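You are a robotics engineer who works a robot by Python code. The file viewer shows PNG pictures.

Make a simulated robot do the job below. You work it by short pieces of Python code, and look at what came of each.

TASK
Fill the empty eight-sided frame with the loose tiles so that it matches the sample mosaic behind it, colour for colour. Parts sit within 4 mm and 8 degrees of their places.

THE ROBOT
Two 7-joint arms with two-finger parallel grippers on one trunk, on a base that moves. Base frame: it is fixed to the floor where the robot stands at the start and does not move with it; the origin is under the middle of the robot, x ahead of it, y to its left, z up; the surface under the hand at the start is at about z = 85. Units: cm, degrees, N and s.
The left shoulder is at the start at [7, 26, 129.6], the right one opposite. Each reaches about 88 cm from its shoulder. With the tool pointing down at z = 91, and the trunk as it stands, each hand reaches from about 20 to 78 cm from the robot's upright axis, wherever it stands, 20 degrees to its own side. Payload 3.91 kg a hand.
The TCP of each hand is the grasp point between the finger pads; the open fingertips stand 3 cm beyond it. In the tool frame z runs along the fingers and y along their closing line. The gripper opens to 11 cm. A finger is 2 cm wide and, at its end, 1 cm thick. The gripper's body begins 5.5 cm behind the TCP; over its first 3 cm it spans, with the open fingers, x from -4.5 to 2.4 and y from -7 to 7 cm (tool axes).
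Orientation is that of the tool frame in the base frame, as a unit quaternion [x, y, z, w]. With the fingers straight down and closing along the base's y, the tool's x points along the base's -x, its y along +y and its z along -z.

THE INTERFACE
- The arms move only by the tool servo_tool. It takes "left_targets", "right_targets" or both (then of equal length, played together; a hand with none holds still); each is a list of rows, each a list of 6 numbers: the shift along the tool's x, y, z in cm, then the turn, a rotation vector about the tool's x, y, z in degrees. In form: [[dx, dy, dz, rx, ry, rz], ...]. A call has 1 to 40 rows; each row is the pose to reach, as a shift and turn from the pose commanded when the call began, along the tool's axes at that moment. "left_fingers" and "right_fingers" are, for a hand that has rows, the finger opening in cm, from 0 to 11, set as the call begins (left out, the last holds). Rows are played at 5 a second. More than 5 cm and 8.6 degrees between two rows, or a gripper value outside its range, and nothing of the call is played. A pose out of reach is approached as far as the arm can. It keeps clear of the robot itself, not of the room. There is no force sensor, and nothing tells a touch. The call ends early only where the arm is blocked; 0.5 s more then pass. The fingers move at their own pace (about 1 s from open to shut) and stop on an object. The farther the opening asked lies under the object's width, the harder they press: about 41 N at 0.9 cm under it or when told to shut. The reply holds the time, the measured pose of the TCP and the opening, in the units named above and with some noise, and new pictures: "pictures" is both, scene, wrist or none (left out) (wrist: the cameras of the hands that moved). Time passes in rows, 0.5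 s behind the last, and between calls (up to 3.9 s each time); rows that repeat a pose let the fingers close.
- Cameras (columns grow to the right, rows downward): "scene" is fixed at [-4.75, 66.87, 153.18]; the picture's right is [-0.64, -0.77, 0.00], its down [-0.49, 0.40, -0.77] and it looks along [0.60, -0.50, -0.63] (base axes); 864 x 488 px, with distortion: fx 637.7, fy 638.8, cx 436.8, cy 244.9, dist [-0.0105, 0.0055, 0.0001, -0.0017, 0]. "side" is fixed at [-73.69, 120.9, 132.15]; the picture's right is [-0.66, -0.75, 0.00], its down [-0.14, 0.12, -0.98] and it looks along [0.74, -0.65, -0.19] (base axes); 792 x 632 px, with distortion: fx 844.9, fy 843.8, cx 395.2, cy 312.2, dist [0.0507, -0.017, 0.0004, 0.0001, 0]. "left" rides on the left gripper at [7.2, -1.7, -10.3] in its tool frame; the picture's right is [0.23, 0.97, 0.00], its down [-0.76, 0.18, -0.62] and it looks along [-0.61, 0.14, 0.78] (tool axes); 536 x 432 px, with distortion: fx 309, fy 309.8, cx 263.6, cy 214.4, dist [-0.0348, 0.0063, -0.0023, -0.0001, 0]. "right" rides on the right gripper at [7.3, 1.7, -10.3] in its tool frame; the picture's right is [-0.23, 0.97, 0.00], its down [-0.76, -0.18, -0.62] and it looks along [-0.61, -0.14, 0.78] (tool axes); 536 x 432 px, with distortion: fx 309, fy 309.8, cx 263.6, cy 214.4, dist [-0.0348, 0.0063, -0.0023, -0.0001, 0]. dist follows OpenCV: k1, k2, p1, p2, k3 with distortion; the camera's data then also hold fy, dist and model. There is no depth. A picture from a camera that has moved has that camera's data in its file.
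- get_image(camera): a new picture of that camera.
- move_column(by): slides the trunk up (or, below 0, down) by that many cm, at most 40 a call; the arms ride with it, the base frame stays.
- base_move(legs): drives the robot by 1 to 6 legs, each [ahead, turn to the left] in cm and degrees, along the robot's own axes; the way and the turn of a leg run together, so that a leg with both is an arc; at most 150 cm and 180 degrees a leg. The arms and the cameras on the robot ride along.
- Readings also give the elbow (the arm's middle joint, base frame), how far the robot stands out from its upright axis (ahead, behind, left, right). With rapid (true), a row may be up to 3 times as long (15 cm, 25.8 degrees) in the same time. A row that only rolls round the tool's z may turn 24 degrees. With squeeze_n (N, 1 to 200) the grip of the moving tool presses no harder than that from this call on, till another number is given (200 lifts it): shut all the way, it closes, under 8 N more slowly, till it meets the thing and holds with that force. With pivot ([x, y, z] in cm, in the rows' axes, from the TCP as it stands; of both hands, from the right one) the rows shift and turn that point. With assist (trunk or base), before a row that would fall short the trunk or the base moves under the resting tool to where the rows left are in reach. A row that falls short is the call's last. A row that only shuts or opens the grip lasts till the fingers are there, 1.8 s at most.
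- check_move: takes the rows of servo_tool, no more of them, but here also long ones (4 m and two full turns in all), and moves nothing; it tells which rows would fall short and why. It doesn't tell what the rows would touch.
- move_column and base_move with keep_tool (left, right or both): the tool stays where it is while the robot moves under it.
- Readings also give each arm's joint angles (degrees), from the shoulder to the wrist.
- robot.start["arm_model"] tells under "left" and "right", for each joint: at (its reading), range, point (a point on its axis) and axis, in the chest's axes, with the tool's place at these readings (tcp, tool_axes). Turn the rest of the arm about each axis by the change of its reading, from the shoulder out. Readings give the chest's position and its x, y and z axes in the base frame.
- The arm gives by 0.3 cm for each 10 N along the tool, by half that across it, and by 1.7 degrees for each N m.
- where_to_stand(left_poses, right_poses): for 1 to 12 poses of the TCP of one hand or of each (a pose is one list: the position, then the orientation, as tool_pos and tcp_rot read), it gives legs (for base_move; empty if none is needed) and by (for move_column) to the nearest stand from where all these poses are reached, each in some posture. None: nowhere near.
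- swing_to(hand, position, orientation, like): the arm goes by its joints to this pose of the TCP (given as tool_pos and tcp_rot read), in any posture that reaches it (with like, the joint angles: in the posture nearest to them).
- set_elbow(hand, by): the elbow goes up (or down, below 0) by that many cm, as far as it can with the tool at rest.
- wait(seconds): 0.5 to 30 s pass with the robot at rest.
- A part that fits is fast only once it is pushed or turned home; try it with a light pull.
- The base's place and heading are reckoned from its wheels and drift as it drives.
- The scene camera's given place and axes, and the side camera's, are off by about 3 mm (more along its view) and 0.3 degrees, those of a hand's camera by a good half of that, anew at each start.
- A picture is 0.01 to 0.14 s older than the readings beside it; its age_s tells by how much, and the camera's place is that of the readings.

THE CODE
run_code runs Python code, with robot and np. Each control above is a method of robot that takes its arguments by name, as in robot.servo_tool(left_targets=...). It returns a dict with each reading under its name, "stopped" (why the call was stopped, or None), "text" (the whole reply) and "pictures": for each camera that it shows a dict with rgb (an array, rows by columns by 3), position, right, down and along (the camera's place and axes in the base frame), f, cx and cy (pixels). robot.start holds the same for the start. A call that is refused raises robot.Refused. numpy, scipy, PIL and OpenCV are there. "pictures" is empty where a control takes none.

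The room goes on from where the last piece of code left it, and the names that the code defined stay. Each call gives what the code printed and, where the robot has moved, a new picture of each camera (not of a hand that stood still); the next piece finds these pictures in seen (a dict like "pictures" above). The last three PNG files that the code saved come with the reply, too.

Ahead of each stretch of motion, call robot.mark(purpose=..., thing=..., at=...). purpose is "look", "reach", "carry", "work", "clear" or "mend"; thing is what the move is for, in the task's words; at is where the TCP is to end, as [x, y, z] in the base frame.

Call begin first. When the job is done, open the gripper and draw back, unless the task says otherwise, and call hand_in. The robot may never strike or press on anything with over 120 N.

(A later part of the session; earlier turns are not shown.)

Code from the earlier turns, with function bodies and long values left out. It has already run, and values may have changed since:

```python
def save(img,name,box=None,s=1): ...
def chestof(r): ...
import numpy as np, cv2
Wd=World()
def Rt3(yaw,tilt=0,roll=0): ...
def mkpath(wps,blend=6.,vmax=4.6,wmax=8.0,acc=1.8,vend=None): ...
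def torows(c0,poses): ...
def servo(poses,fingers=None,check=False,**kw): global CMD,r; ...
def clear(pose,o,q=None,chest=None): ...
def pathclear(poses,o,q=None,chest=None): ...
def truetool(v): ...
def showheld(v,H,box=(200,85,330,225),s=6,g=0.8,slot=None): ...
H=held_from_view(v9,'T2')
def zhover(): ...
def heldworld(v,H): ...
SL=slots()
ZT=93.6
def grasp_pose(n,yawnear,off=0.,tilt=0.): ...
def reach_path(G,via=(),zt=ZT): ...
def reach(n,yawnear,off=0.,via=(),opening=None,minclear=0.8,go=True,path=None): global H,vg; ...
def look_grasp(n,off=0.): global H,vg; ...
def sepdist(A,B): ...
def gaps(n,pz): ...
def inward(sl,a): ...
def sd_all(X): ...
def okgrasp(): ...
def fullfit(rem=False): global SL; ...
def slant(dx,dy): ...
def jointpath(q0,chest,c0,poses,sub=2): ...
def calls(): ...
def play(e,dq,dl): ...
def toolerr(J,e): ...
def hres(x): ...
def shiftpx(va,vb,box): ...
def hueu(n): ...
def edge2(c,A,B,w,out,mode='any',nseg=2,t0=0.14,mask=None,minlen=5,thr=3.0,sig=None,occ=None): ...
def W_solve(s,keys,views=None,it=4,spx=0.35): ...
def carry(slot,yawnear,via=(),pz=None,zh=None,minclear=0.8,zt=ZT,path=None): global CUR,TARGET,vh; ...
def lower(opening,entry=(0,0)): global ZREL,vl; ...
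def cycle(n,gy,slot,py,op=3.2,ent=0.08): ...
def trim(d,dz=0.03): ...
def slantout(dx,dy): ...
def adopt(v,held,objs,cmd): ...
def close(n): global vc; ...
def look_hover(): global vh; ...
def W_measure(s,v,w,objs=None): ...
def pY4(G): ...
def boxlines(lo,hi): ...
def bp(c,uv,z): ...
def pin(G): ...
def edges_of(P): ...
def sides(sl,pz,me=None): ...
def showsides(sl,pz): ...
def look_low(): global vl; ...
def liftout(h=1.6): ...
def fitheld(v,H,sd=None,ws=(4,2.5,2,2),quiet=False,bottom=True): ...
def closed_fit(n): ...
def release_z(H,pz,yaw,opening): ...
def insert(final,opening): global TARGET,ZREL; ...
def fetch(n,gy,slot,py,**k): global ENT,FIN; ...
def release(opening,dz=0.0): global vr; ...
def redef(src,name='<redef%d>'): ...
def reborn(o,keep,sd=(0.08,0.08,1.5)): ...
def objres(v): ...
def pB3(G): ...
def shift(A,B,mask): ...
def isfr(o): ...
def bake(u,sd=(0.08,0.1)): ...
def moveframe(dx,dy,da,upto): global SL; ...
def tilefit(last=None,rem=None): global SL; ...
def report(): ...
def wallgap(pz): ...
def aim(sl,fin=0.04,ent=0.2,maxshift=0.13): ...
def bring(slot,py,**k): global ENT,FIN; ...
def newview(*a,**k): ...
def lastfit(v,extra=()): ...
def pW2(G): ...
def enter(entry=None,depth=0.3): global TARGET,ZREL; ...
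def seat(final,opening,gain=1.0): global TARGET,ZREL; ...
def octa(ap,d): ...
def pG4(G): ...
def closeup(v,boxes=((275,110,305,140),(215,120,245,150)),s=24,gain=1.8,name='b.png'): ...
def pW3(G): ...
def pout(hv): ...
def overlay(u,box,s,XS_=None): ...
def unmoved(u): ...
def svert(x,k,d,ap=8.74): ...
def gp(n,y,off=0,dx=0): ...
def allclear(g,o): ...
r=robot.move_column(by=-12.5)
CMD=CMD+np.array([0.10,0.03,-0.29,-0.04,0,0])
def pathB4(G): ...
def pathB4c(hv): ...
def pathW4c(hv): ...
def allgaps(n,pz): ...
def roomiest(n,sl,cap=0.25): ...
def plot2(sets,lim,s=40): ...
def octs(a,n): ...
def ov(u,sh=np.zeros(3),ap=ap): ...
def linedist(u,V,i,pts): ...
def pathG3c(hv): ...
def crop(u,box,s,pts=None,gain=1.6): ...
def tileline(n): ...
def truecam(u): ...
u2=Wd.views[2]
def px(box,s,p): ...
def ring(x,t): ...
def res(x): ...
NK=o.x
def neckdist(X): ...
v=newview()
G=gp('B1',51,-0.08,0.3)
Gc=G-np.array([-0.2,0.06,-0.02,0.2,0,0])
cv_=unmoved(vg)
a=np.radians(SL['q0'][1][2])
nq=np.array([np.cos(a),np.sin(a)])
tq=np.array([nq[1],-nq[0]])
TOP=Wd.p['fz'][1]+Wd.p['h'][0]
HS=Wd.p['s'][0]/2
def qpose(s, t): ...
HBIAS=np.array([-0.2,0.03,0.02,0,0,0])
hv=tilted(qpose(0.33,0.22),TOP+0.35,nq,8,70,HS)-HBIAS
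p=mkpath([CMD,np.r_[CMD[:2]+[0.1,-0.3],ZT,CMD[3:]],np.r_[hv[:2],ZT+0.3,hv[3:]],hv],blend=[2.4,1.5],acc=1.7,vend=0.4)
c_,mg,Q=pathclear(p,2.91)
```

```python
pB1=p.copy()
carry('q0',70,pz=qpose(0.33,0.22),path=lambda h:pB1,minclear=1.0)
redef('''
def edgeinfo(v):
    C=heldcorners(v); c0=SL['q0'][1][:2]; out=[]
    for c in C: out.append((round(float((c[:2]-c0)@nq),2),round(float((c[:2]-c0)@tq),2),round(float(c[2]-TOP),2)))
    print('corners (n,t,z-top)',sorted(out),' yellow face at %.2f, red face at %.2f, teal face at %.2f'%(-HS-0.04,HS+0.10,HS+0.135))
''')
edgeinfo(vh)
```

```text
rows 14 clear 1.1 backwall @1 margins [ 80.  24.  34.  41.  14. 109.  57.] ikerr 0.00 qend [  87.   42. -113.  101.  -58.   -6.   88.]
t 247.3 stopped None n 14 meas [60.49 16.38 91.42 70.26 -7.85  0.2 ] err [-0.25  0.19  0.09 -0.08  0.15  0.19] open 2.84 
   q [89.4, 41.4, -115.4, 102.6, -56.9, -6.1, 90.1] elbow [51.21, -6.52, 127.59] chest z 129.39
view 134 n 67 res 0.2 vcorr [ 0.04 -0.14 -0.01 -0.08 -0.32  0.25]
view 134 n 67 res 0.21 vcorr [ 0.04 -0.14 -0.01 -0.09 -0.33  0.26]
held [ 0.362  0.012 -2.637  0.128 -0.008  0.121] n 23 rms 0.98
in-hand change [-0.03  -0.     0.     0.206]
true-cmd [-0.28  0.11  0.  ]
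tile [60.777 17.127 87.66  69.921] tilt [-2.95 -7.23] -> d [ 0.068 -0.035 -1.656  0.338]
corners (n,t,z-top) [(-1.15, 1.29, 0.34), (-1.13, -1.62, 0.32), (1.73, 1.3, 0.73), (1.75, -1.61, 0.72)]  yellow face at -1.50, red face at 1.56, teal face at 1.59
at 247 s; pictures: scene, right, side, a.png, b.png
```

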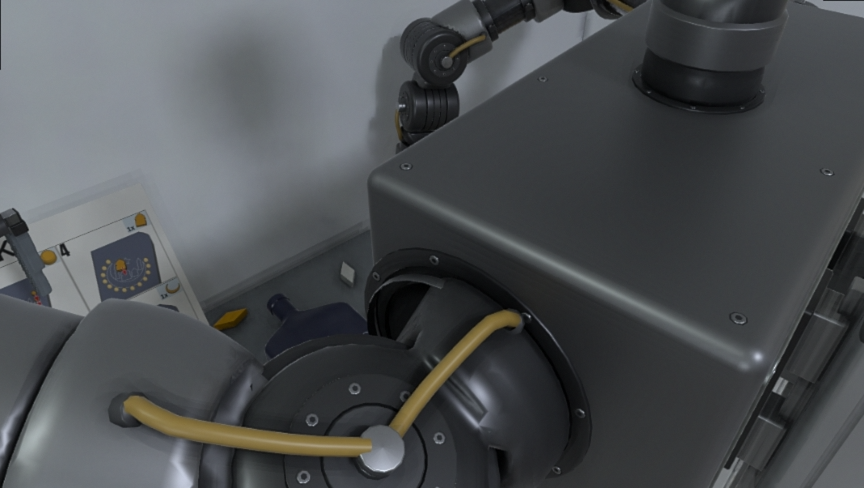

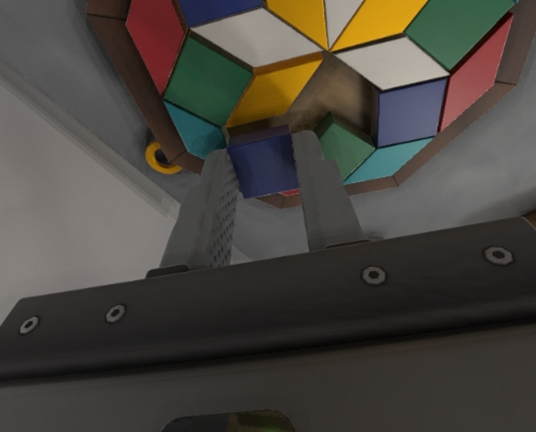

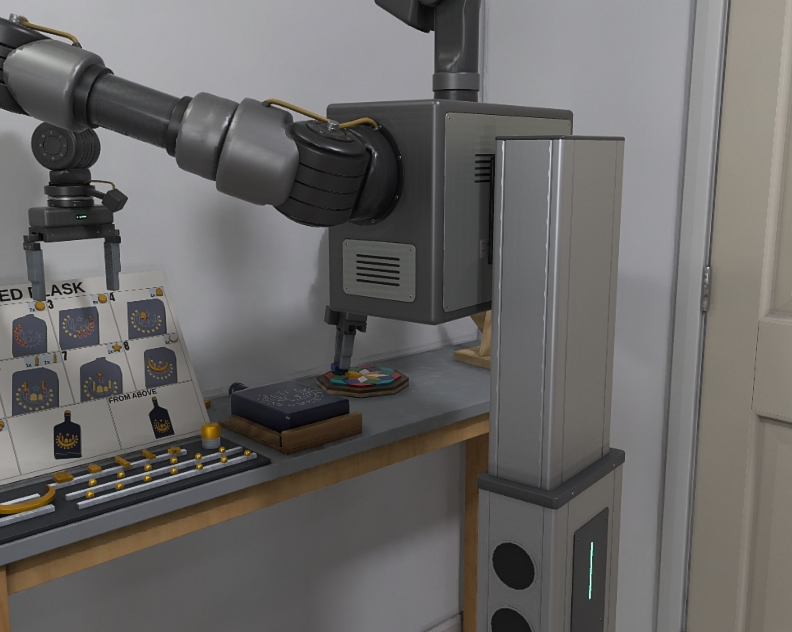

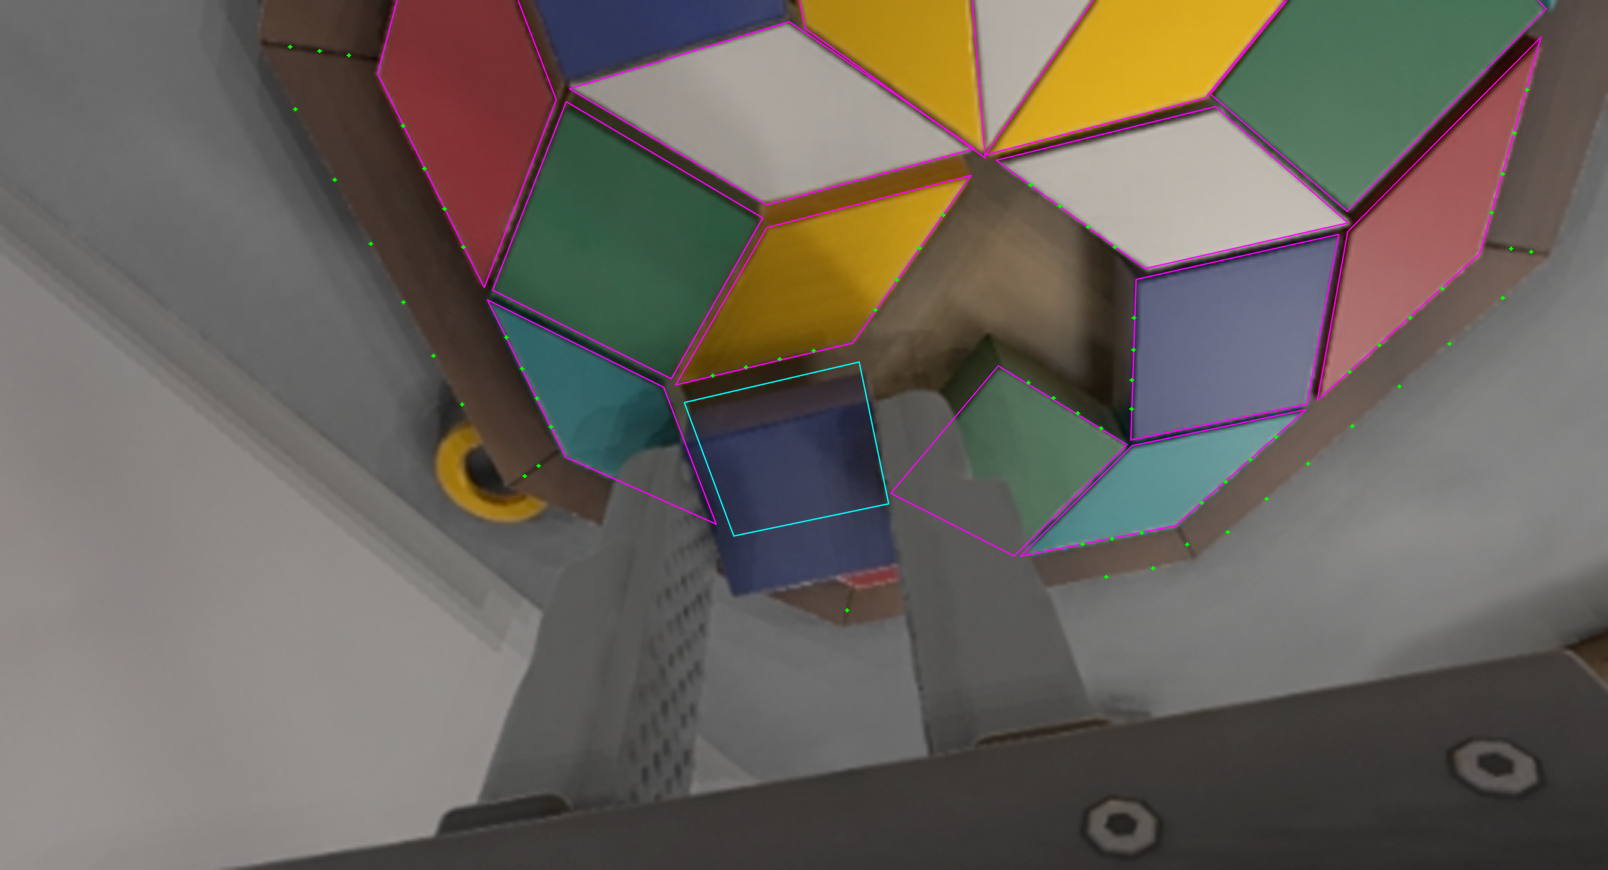

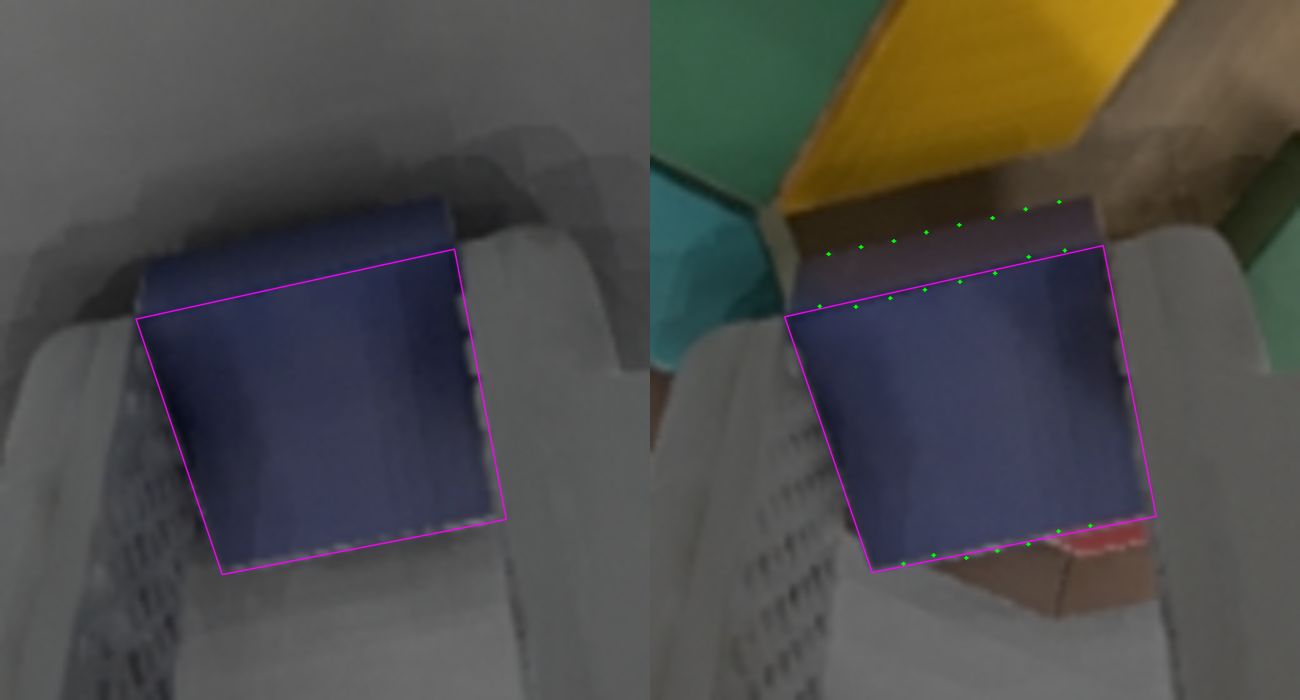

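```python
EBv=np.array([-0.27,0.08,0.0,-0.2,0,0])
def tp(s,t,z,th): return tilted(qpose(s,t),TOP+z,nq,th,70,HS)-EBv
p=[tp(0.30,0.25,0.05,8),tp(0.22,0.24,-0.22,8),tp(0.03,0.22,-0.27,8),tp(-0.15,0.2,-0.28,8)]
print(np.array(p).round(2),CMD)
servo(p); assert r['stopped'] is None
y3=Wd.p['Y3f'].copy(); y3old=y3.copy(); y3[:2]-=0.17*nq
reborn('Y3f',Wd.views[-1]['id']+1); Wd.set('Y3f',y3,[0.08,0.08,1.5])
vl=newview(held=H); lastfit(vl,['Y3f']); pt,RH=truetool(vl); print('true-cmd',pt-CMD[:3]); edgeinfo(vl)
print('yellow moved',Wd.p['Y3f']-y3old); showsides('s0',Wd.p['Y3f'])
Wd.show(vl,'a.png',(0,0,536,290),3); save(np.concatenate([showheld(vh,dict(H,M=[]),s=5),showheld(vl,dict(H,M=[]),s=5)],1),'b.png')
```

```text
[[60.78 16.13 91.06 70.43 -8.   -0.  ]
 [60.76 16.05 90.79 70.43 -8.   -0.  ]
 [60.72 15.87 90.74 70.43 -8.   -0.  ]
 [60.67 15.69 90.73 70.43 -8.   -0.  ]] [60.74 16.19 91.33 70.34 -8.    0.01]
t 248.4 stopped None n 4 meas [60.44 15.7  90.75 70.26 -7.85  0.2 ] err [-0.23  0.01  0.02 -0.17  0.15  0.2 ] open 2.84 
   q [88.7, 42.1, -115.6, 102.3, -56.3, -6.6, 89.1] elbow [51.01, -6.94, 127.64] chest z 129.39
view 135 n 63 res 0.33 vcorr [ 0.12 -0.08  0.02 -0.11 -0.28  0.2 ]
view 135 n 63 res 0.28 vcorr [ 0.1  -0.1   0.02 -0.14 -0.21  0.23]
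true-cmd [-0.3   0.02 -0.04]
corners (n,t,z-top) [(-1.73, 1.4, -0.31), (-1.71, -1.51, -0.32), (1.16, 1.42, 0.09), (1.17, -1.49, 0.08)]  yellow face at -1.50, red face at 1.56, teal face at 1.59
yellow moved [-0.02 -0.24 -0.1 ]
   sides [None, None, ('s7', [0.1, 0.07]), ('q7', [-0.09, -0.1])]
at 248 s; pictures: scene, right, side, a.png, b.png
```

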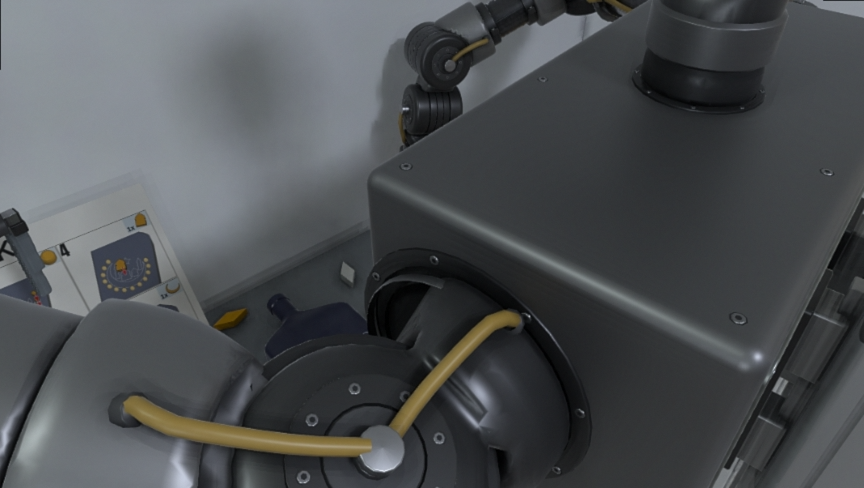

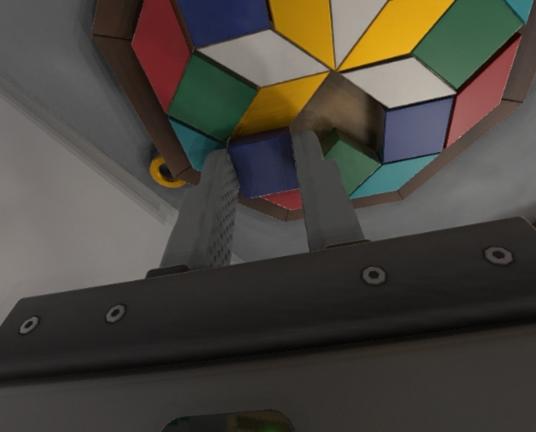

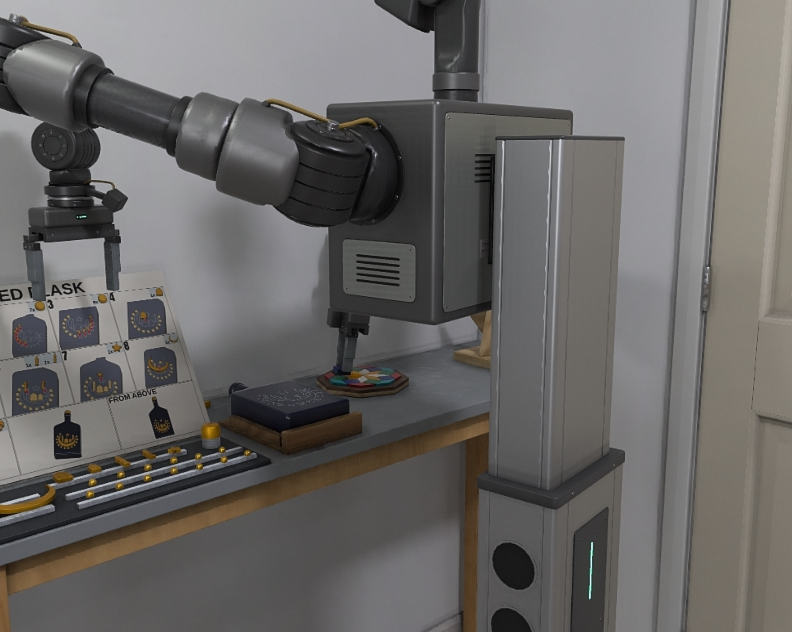

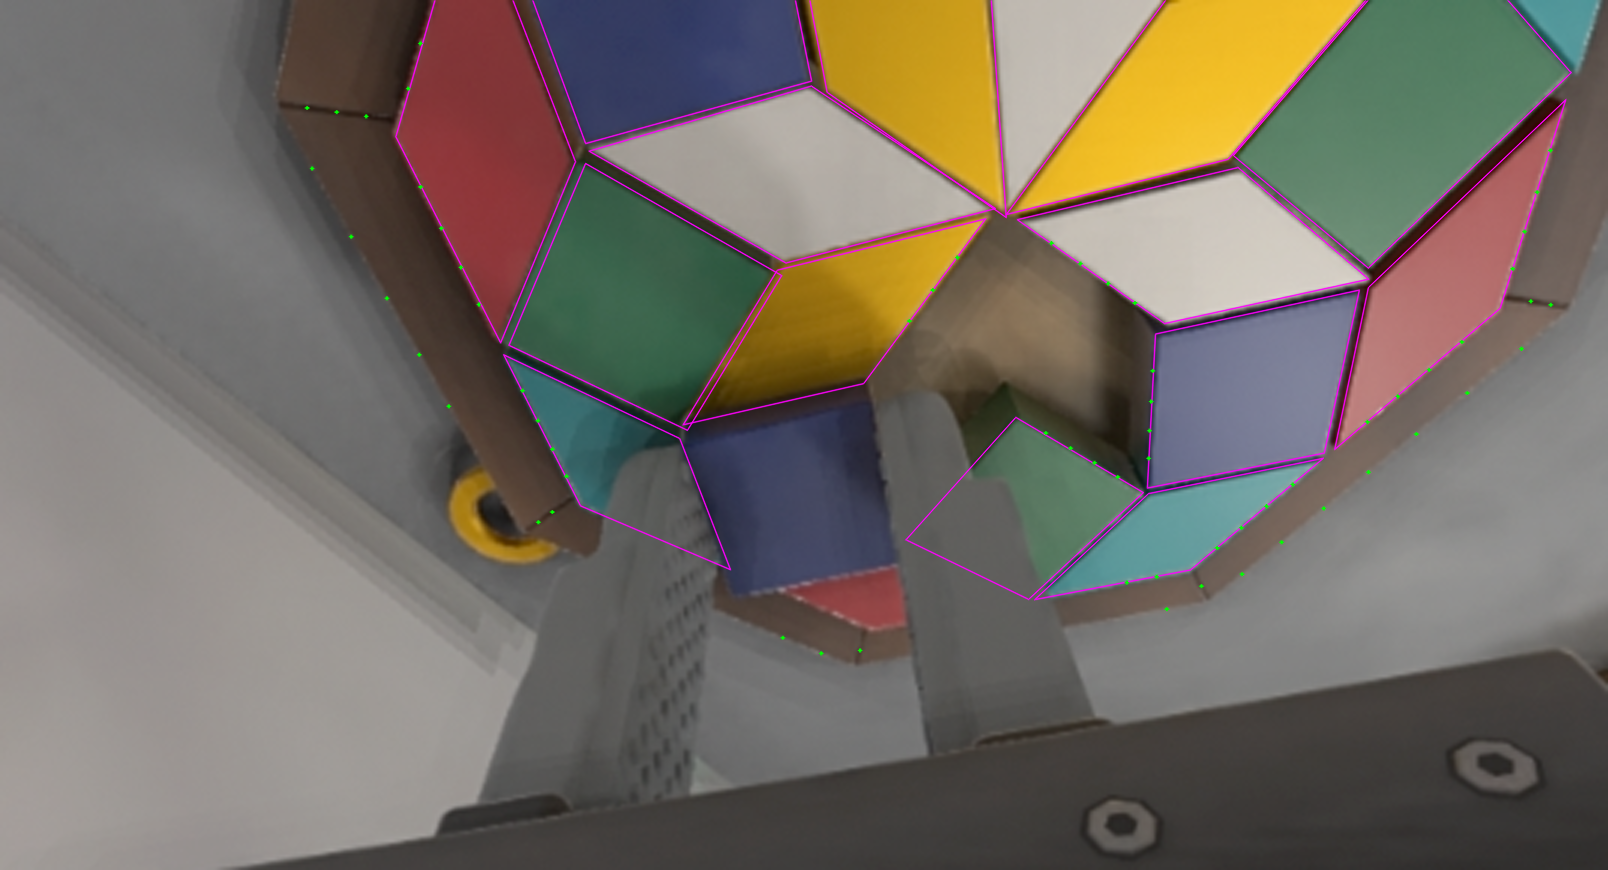

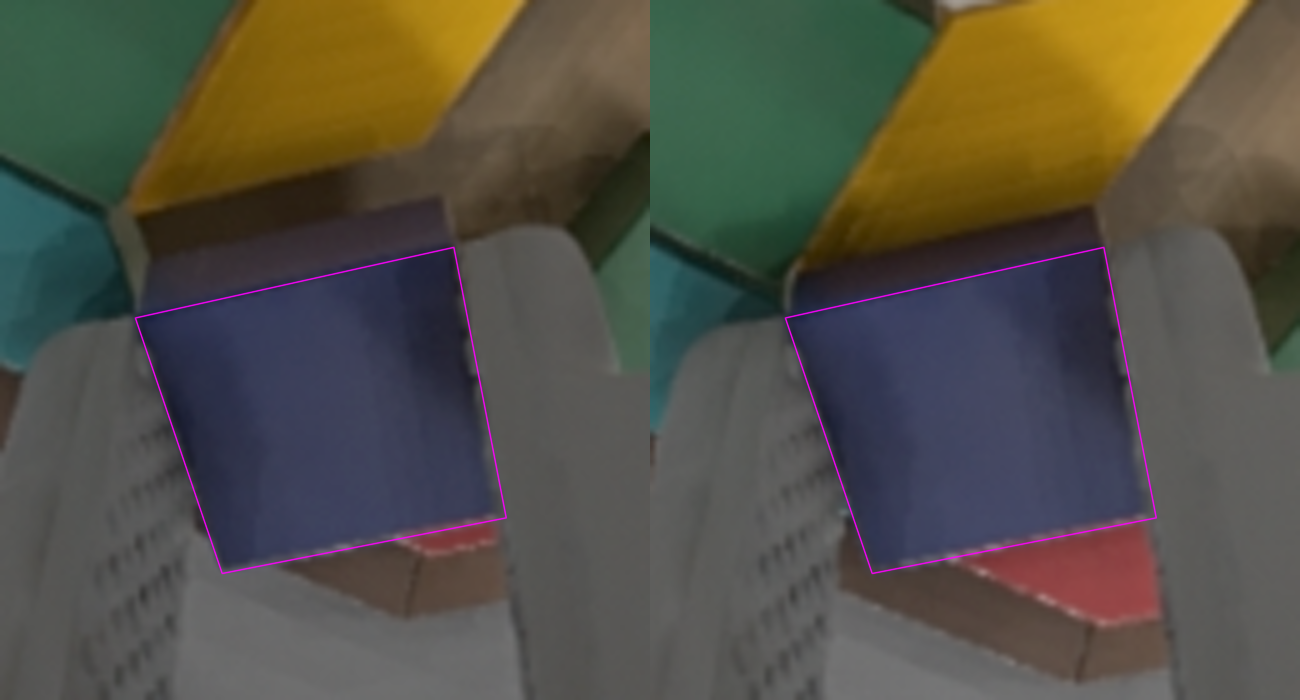

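```python
g3=Wd.p['G3f'].copy(); g3[:2]+=0.09*np.array([0.43,-0.9]); reborn('G3f',vl['id']+1); Wd.set('G3f',g3,[0.04,0.04,0.8])
EBv=np.array([-0.28,0.04,-0.02,-0.2,0,0])
p=[tp(-0.10,0.19,-0.29,6.6),tp(-0.06,0.18,-0.31,4.0),tp(-0.05,0.17,-0.33,1.4),tp(-0.05,0.16,-0.35,0)]
p[-1][4:]=0
servo(p); assert r['stopped'] is None
TARGET=qpose(-0.05,0.16); ZREL=TOP-0.35
d=look_low(); edgeinfo(vl); hw,_=heldworld(vl,H); showsides('q0',hw[[0,1,3]]); print(wallgap(hw[[0,1,3]]))
```

```text
t 249.8 stopped None n 4 meas [60.71 16.37 90.73 70.62  0.36  0.31] err [-0.23  0.06  0.17  0.19  0.36  0.31] open 2.84 
   q [89.8, 35.1, -116.9, 97.8, -63.5, -4.0, 92.5] elbow [52.84, -2.77, 127.96] chest z 129.39
view 136 n 66 res 0.2 vcorr [ 0.01 -0.16  0.02 -0.17 -0.22  0.31]
view 136 n 66 res 0.21 vcorr [ 0.01 -0.16  0.02 -0.17 -0.22  0.32]
true-cmd [-0.24 -0.03  0.07]
in-hand vs hover [ 0.051  0.    -0.004 -0.123  0.009 -0.063]
tile [60.827 16.624 86.872 70.268] tilt [-0.24  0.37] -> d [-0.054  0.09  -0.092 -0.009]
corners (n,t,z-top) [(-1.61, -1.4, -0.26), (-1.61, 1.51, -0.24), (1.3, -1.4, -0.27), (1.3, 1.51, -0.26)]  yellow face at -1.50, red face at 1.56, teal face at 1.59
   sides [None, ('s0', [0.12, 0.12]), ('o0', [0.08, 0.08]), ('o1', [0.25, 0.26])]
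(np.float64(0.15203453345527862), array([0.9 , 0.43]))
at 250 s; pictures: scene, right, side, a.png, b.png
```

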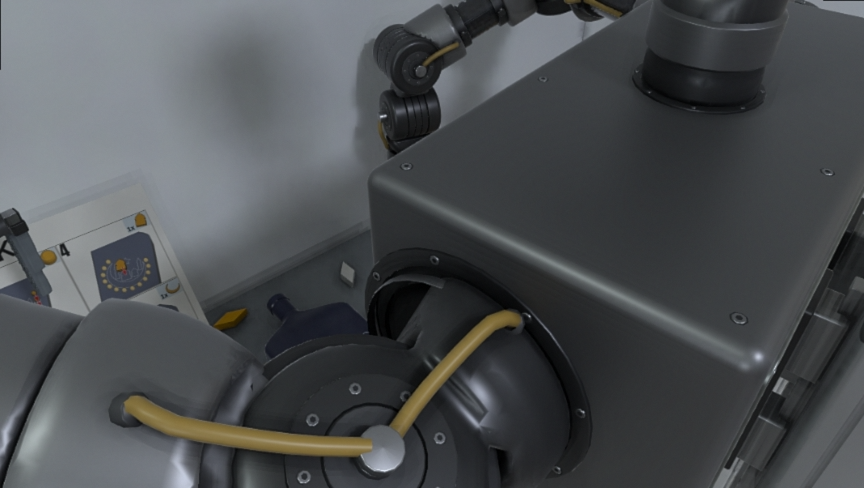

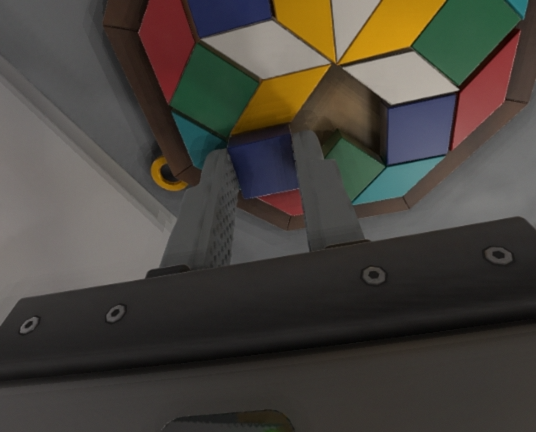

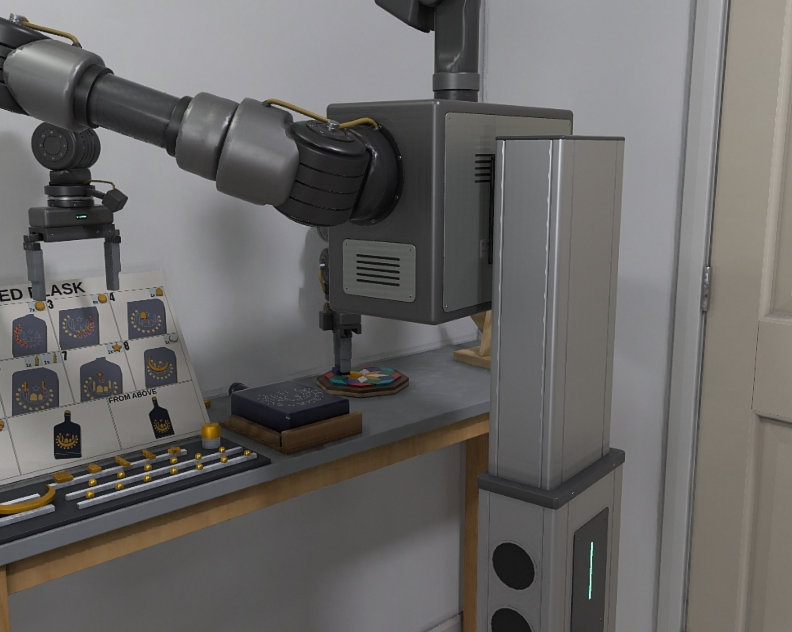

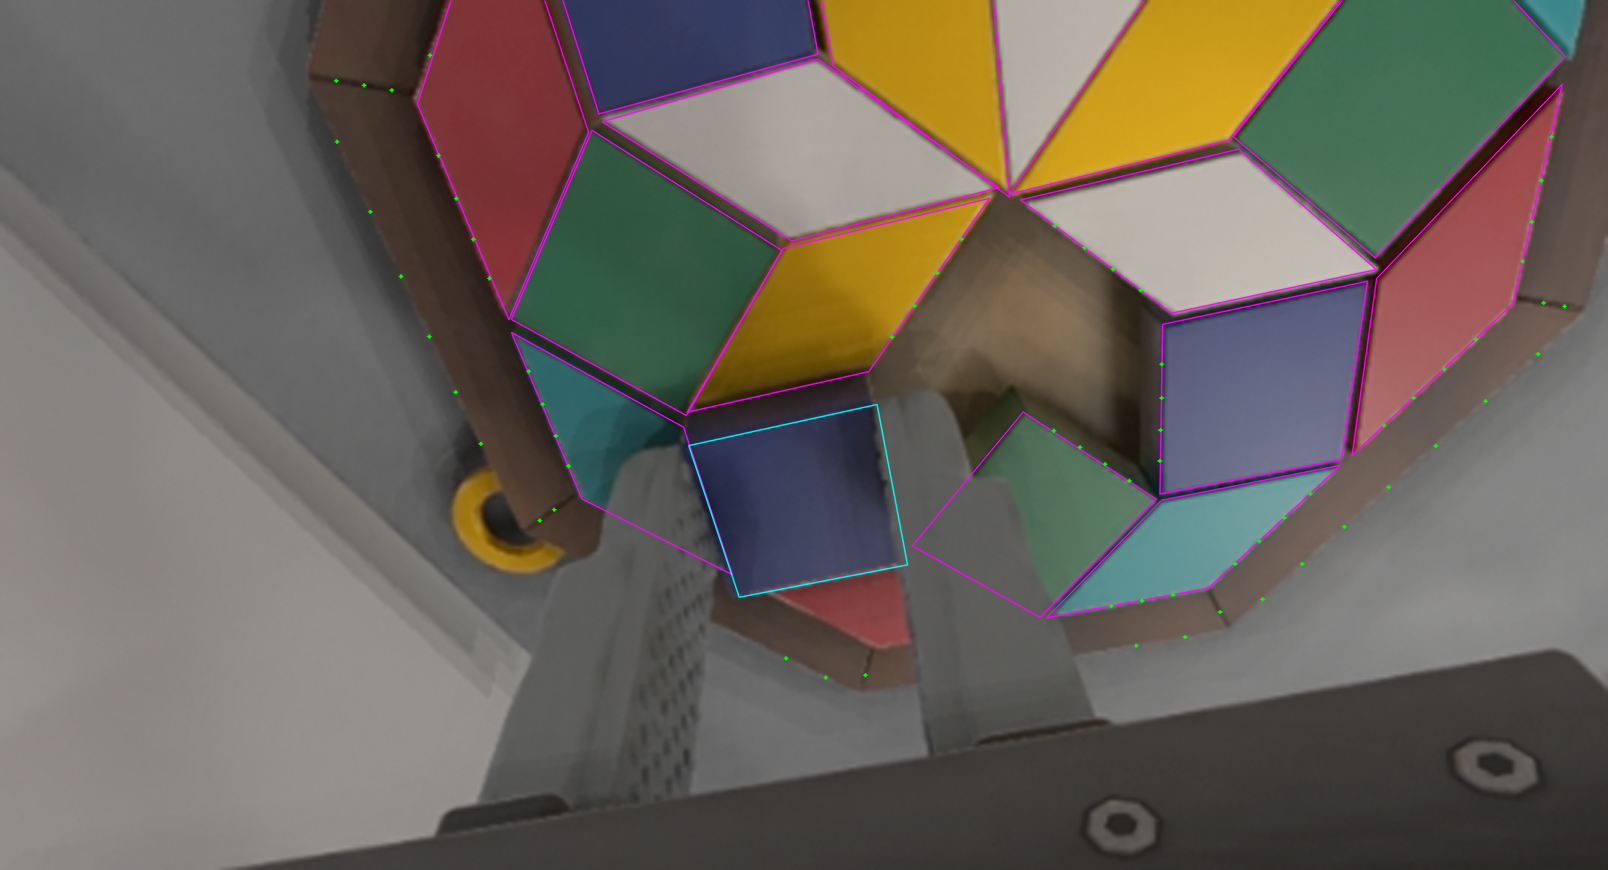

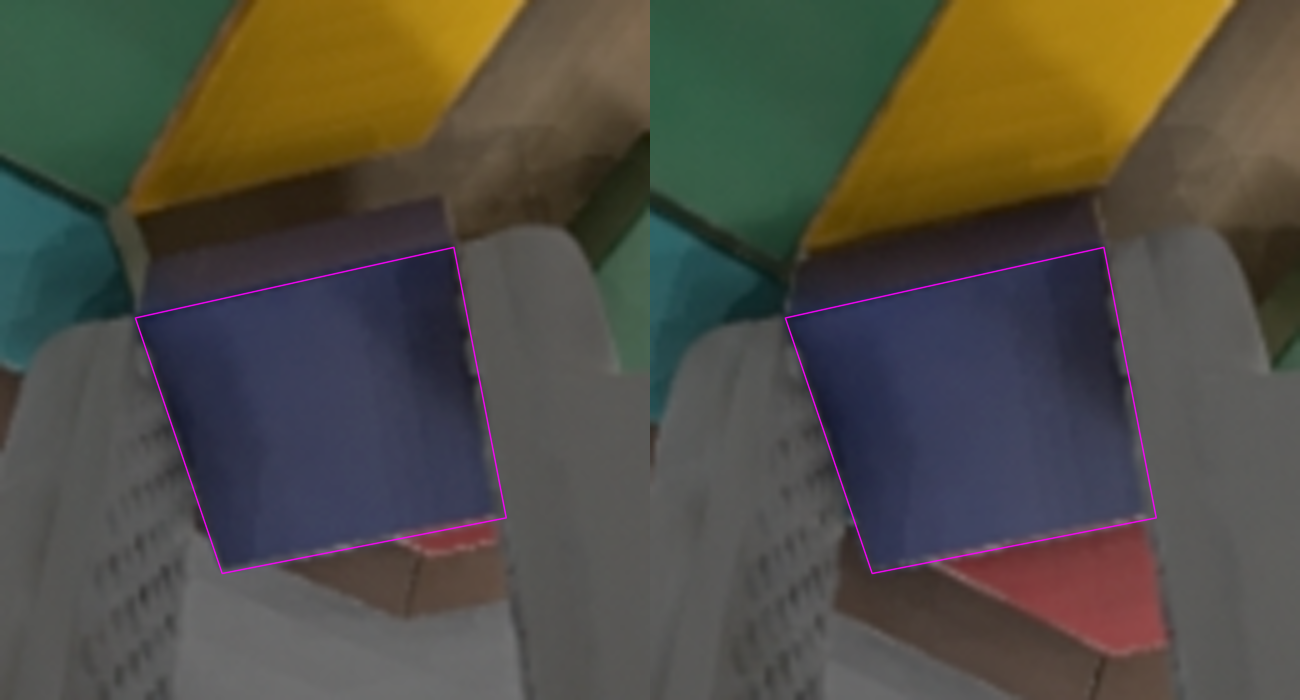

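```python
F2=hw[[0,1,3]].copy(); F2[:2]+=0.01*tq
d=seat(F2,3.6); print('drop',ZREL-Wd.p['fz'][1]); hw,_=heldworld(vl,H); print(wallgap(hw[[0,1,3]]))
```

```text
tile [60.827 16.624 86.872 70.268] tilt [-0.24  0.37] -> d [ 0.009 -0.003 -0.376  0.   ]
t 250.5 stopped None n 3 meas [60.77 16.41 90.46 70.62  0.36  0.31] err [-0.18  0.1   0.27  0.19  0.36  0.31] open 2.84 
   q [89.3, 35.0, -116.9, 97.4, -63.2, -4.2, 92.2] elbow [52.82, -2.91, 127.89] chest z 129.39
view 137 n 66 res 0.2 vcorr [ 0.01 -0.24  0.08 -0.15 -0.21  0.35]
view 137 n 66 res 0.2 vcorr [ 0.01 -0.24  0.08 -0.14 -0.22  0.35]
true-cmd [-0.21 -0.01  0.08]
in-hand vs hover [ 0.029  0.     0.004 -0.06   0.003 -0.065]
tile [60.863 16.636 86.5   70.26 ] tilt [-0.2   0.38] -> d [-0.026 -0.016 -0.004  0.008]
   sides [None, ('s0', [0.14, 0.14]), ('o0', [0.05, 0.05]), ('o1', [0.23, 0.24])]
drop 0.49308016761273166
(np.float64(0.11441463830098542), array([0.9 , 0.43]))
at 251 s; pictures: scene, right, side, a.png, b.png
```

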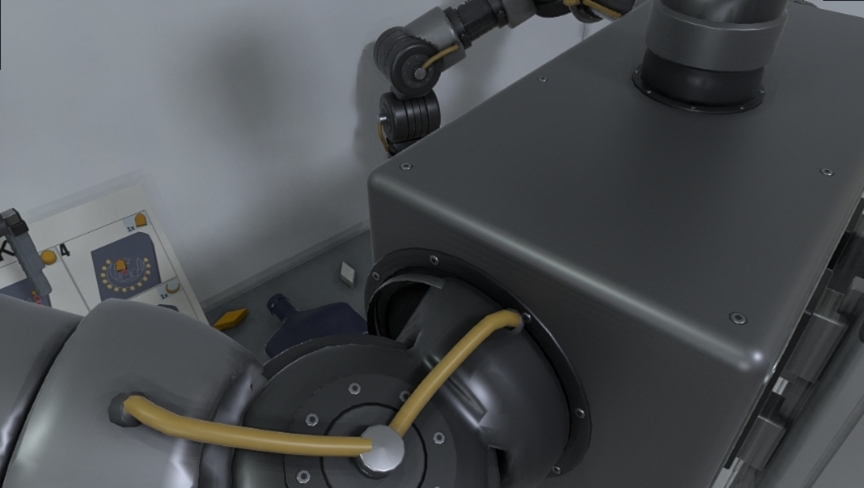

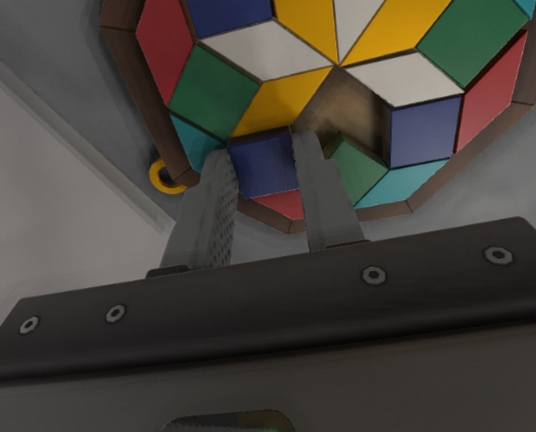

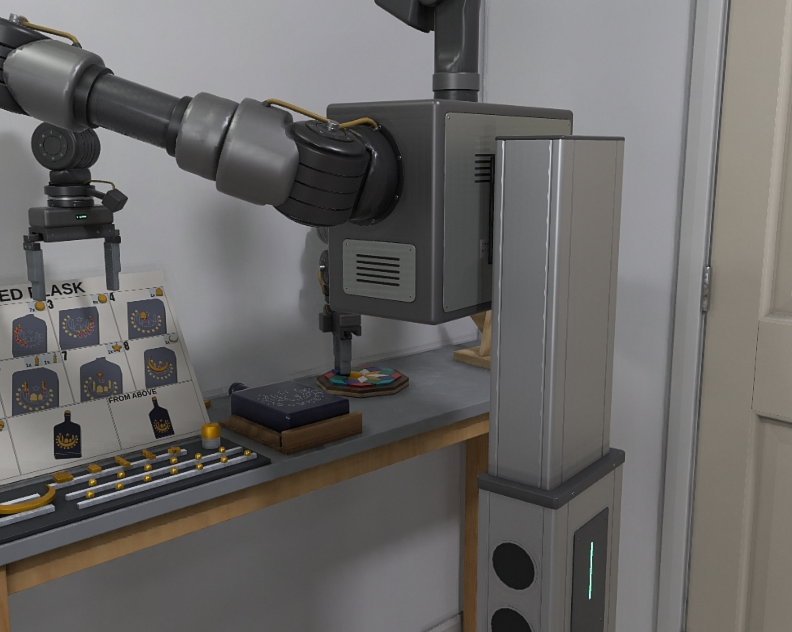

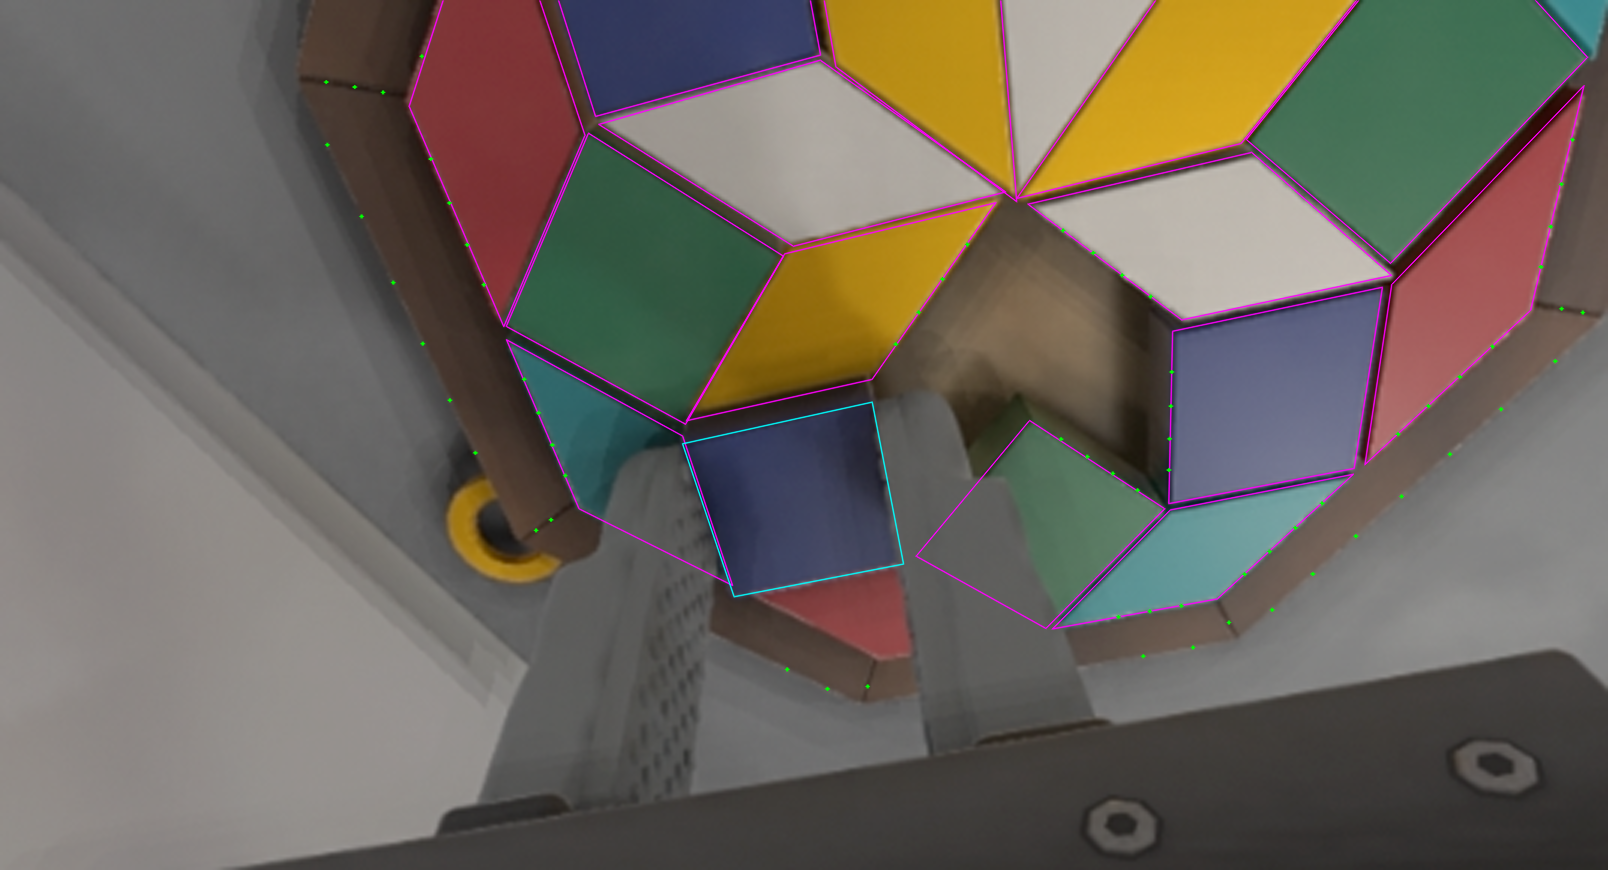

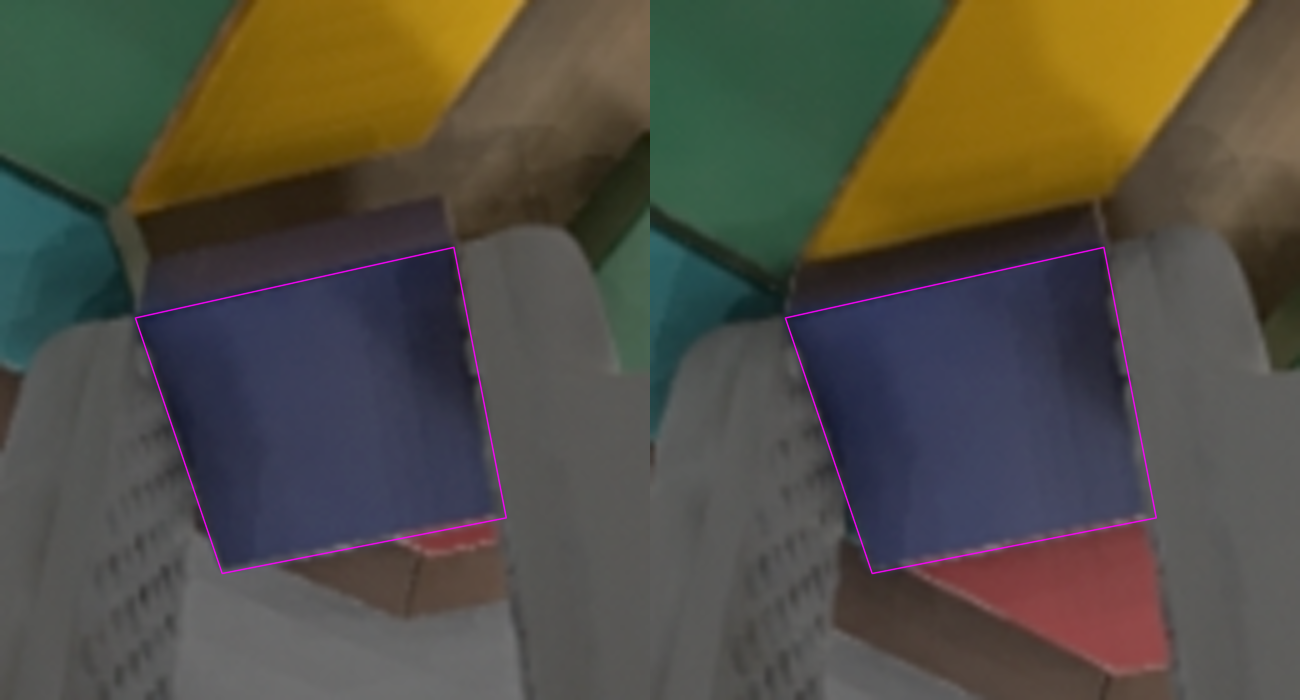

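```python
release(3.6)
for s_ in ('s1','s2'): print(s_,end=''); showsides(s_,SL[s_][1])
for yaw in (70.6,115.6):
  for off in (0,0.4,0.8):
    for dx in (0,0.4,0.8):
        g=gp('Y1',yaw,off,dx); print(yaw,off,dx,g[:4].round(1),allclear(g,2.04+1.0+2*abs(off)))
c2=unmoved(u2); sc=robot.get_image(camera='scene')['pictures']['scene']
cs=robot.get_image(camera='side')['pictures']['side']
save(np.concatenate([crop(c2,(100,160,300,440),4,None,1.4),crop(cs,(100,240,300,520),4,None,1.4)],1),'a.png')
```

```text
t 251.3 stopped None n 1 meas [60.78 16.42 90.44 70.62  0.36  0.31] err [-0.17  0.11  0.25  0.19  0.36  0.31] open 3.63 
   q [89.3, 35.0, -116.9, 97.3, -63.2, -4.2, 92.1] elbow [52.85, -2.52, 127.96] chest z 129.39
view 138 n 67 res 0.2 vcorr [ 0.01 -0.23  0.08 -0.14 -0.18  0.31]
view 138 n 71 res 0.18 vcorr [ 0.02 -0.24  0.07 -0.16 -0.23  0.34]
placed B1f q0 moved at release [ 0.028 -0.01   0.401] off slot [ 0.064 -0.164  0.402]
   sides [None, ('s0', [0.13, 0.15]), ('o0', [0.01, 0.03]), ('o1', [0.22, 0.25])]
s1   sides [('q1', [0.11, 0.12]), None, ('s0', [0.26, 0.26]), ('q0', [0.23, 0.21])]
s2   sides [('q2', [0.04, 0.06]), ('s3', [0.21, 0.22]), None, ('q1', [0.1, 0.11])]
70.6 0 0 [63.3 48.2 88.9 70.6] {'backwall': 0.52, 'sign': 0.22}
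70.6 0 0.4 [63.2 47.8 88.9 70.6] {'backwall': 0.66, 'sign': 0.6}
70.6 0 0.8 [63.  47.4 88.9 70.6] {'backwall': 0.8, 'sign': 0.98}
70.6 0.4 0 [62.9 48.3 88.9 70.6] {'backwall': 0.89, 'sign': 0.09}
70.6 0.4 0.4 [62.8 47.9 88.9 70.6] {'backwall': 1.03, 'sign': 0.47}
70.6 0.4 0.8 [62.6 47.5 88.9 70.6] {'backwall': 1.18, 'sign': 0.85}
70.6 0.8 0 [62.5 48.4 88.9 70.6] {'backwall': 1.26, 'sign': -0.04}
70.6 0.8 0.4 [62.4 48.1 88.9 70.6] {'backwall': 1.41, 'sign': 0.34}
70.6 0.8 0.8 [62.3 47.7 88.9 70.6] {'backwall': 1.55, 'sign': 0.71}
115.6 0 0 [ 63.3  48.2  88.9 115.6] {'backwall': 0.52, 'sign': 0.24}
115.6 0 0.4 [ 63.5  47.8  88.9 115.6] {'backwall': 0.35, 'sign': 0.6, 'neck': 2.41}
115.6 0 0.8 [ 63.6  47.4  88.9 115.6] {'backwall': 0.19, 'sign': 0.96, 'neck': 2.34}
115.6 0.4 0 [ 62.9  48.   88.9 115.6] {'backwall': 0.88, 'sign': 0.41, 'neck': 1.85}
115.6 0.4 0.4 [ 63.1  47.6  88.9 115.6] {'backwall': 0.72, 'sign': 0.77, 'neck': 1.66}
115.6 0.4 0.8 [ 63.3  47.3  88.9 115.6] {'backwall': 0.56, 'sign': 1.13, 'neck': 1.55}
115.6 0.8 0 [ 62.6  47.8  88.9 115.6] {'backwall': 1.25, 'sign': 0.59, 'neck': 1.28}
115.6 0.8 0.4 [ 62.7  47.5  88.9 115.6] {'backwall': 1.09, 'sign': 0.95, 'neck': 0.98}
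115.6 0.8 0.8 [ 62.9  47.1  88.9 115.6] {'backwall': 0.92, 'sign': 1.31, 'neck': 0.77}
at 251 s; pictures: scene, right, side, c.png, a.png
```

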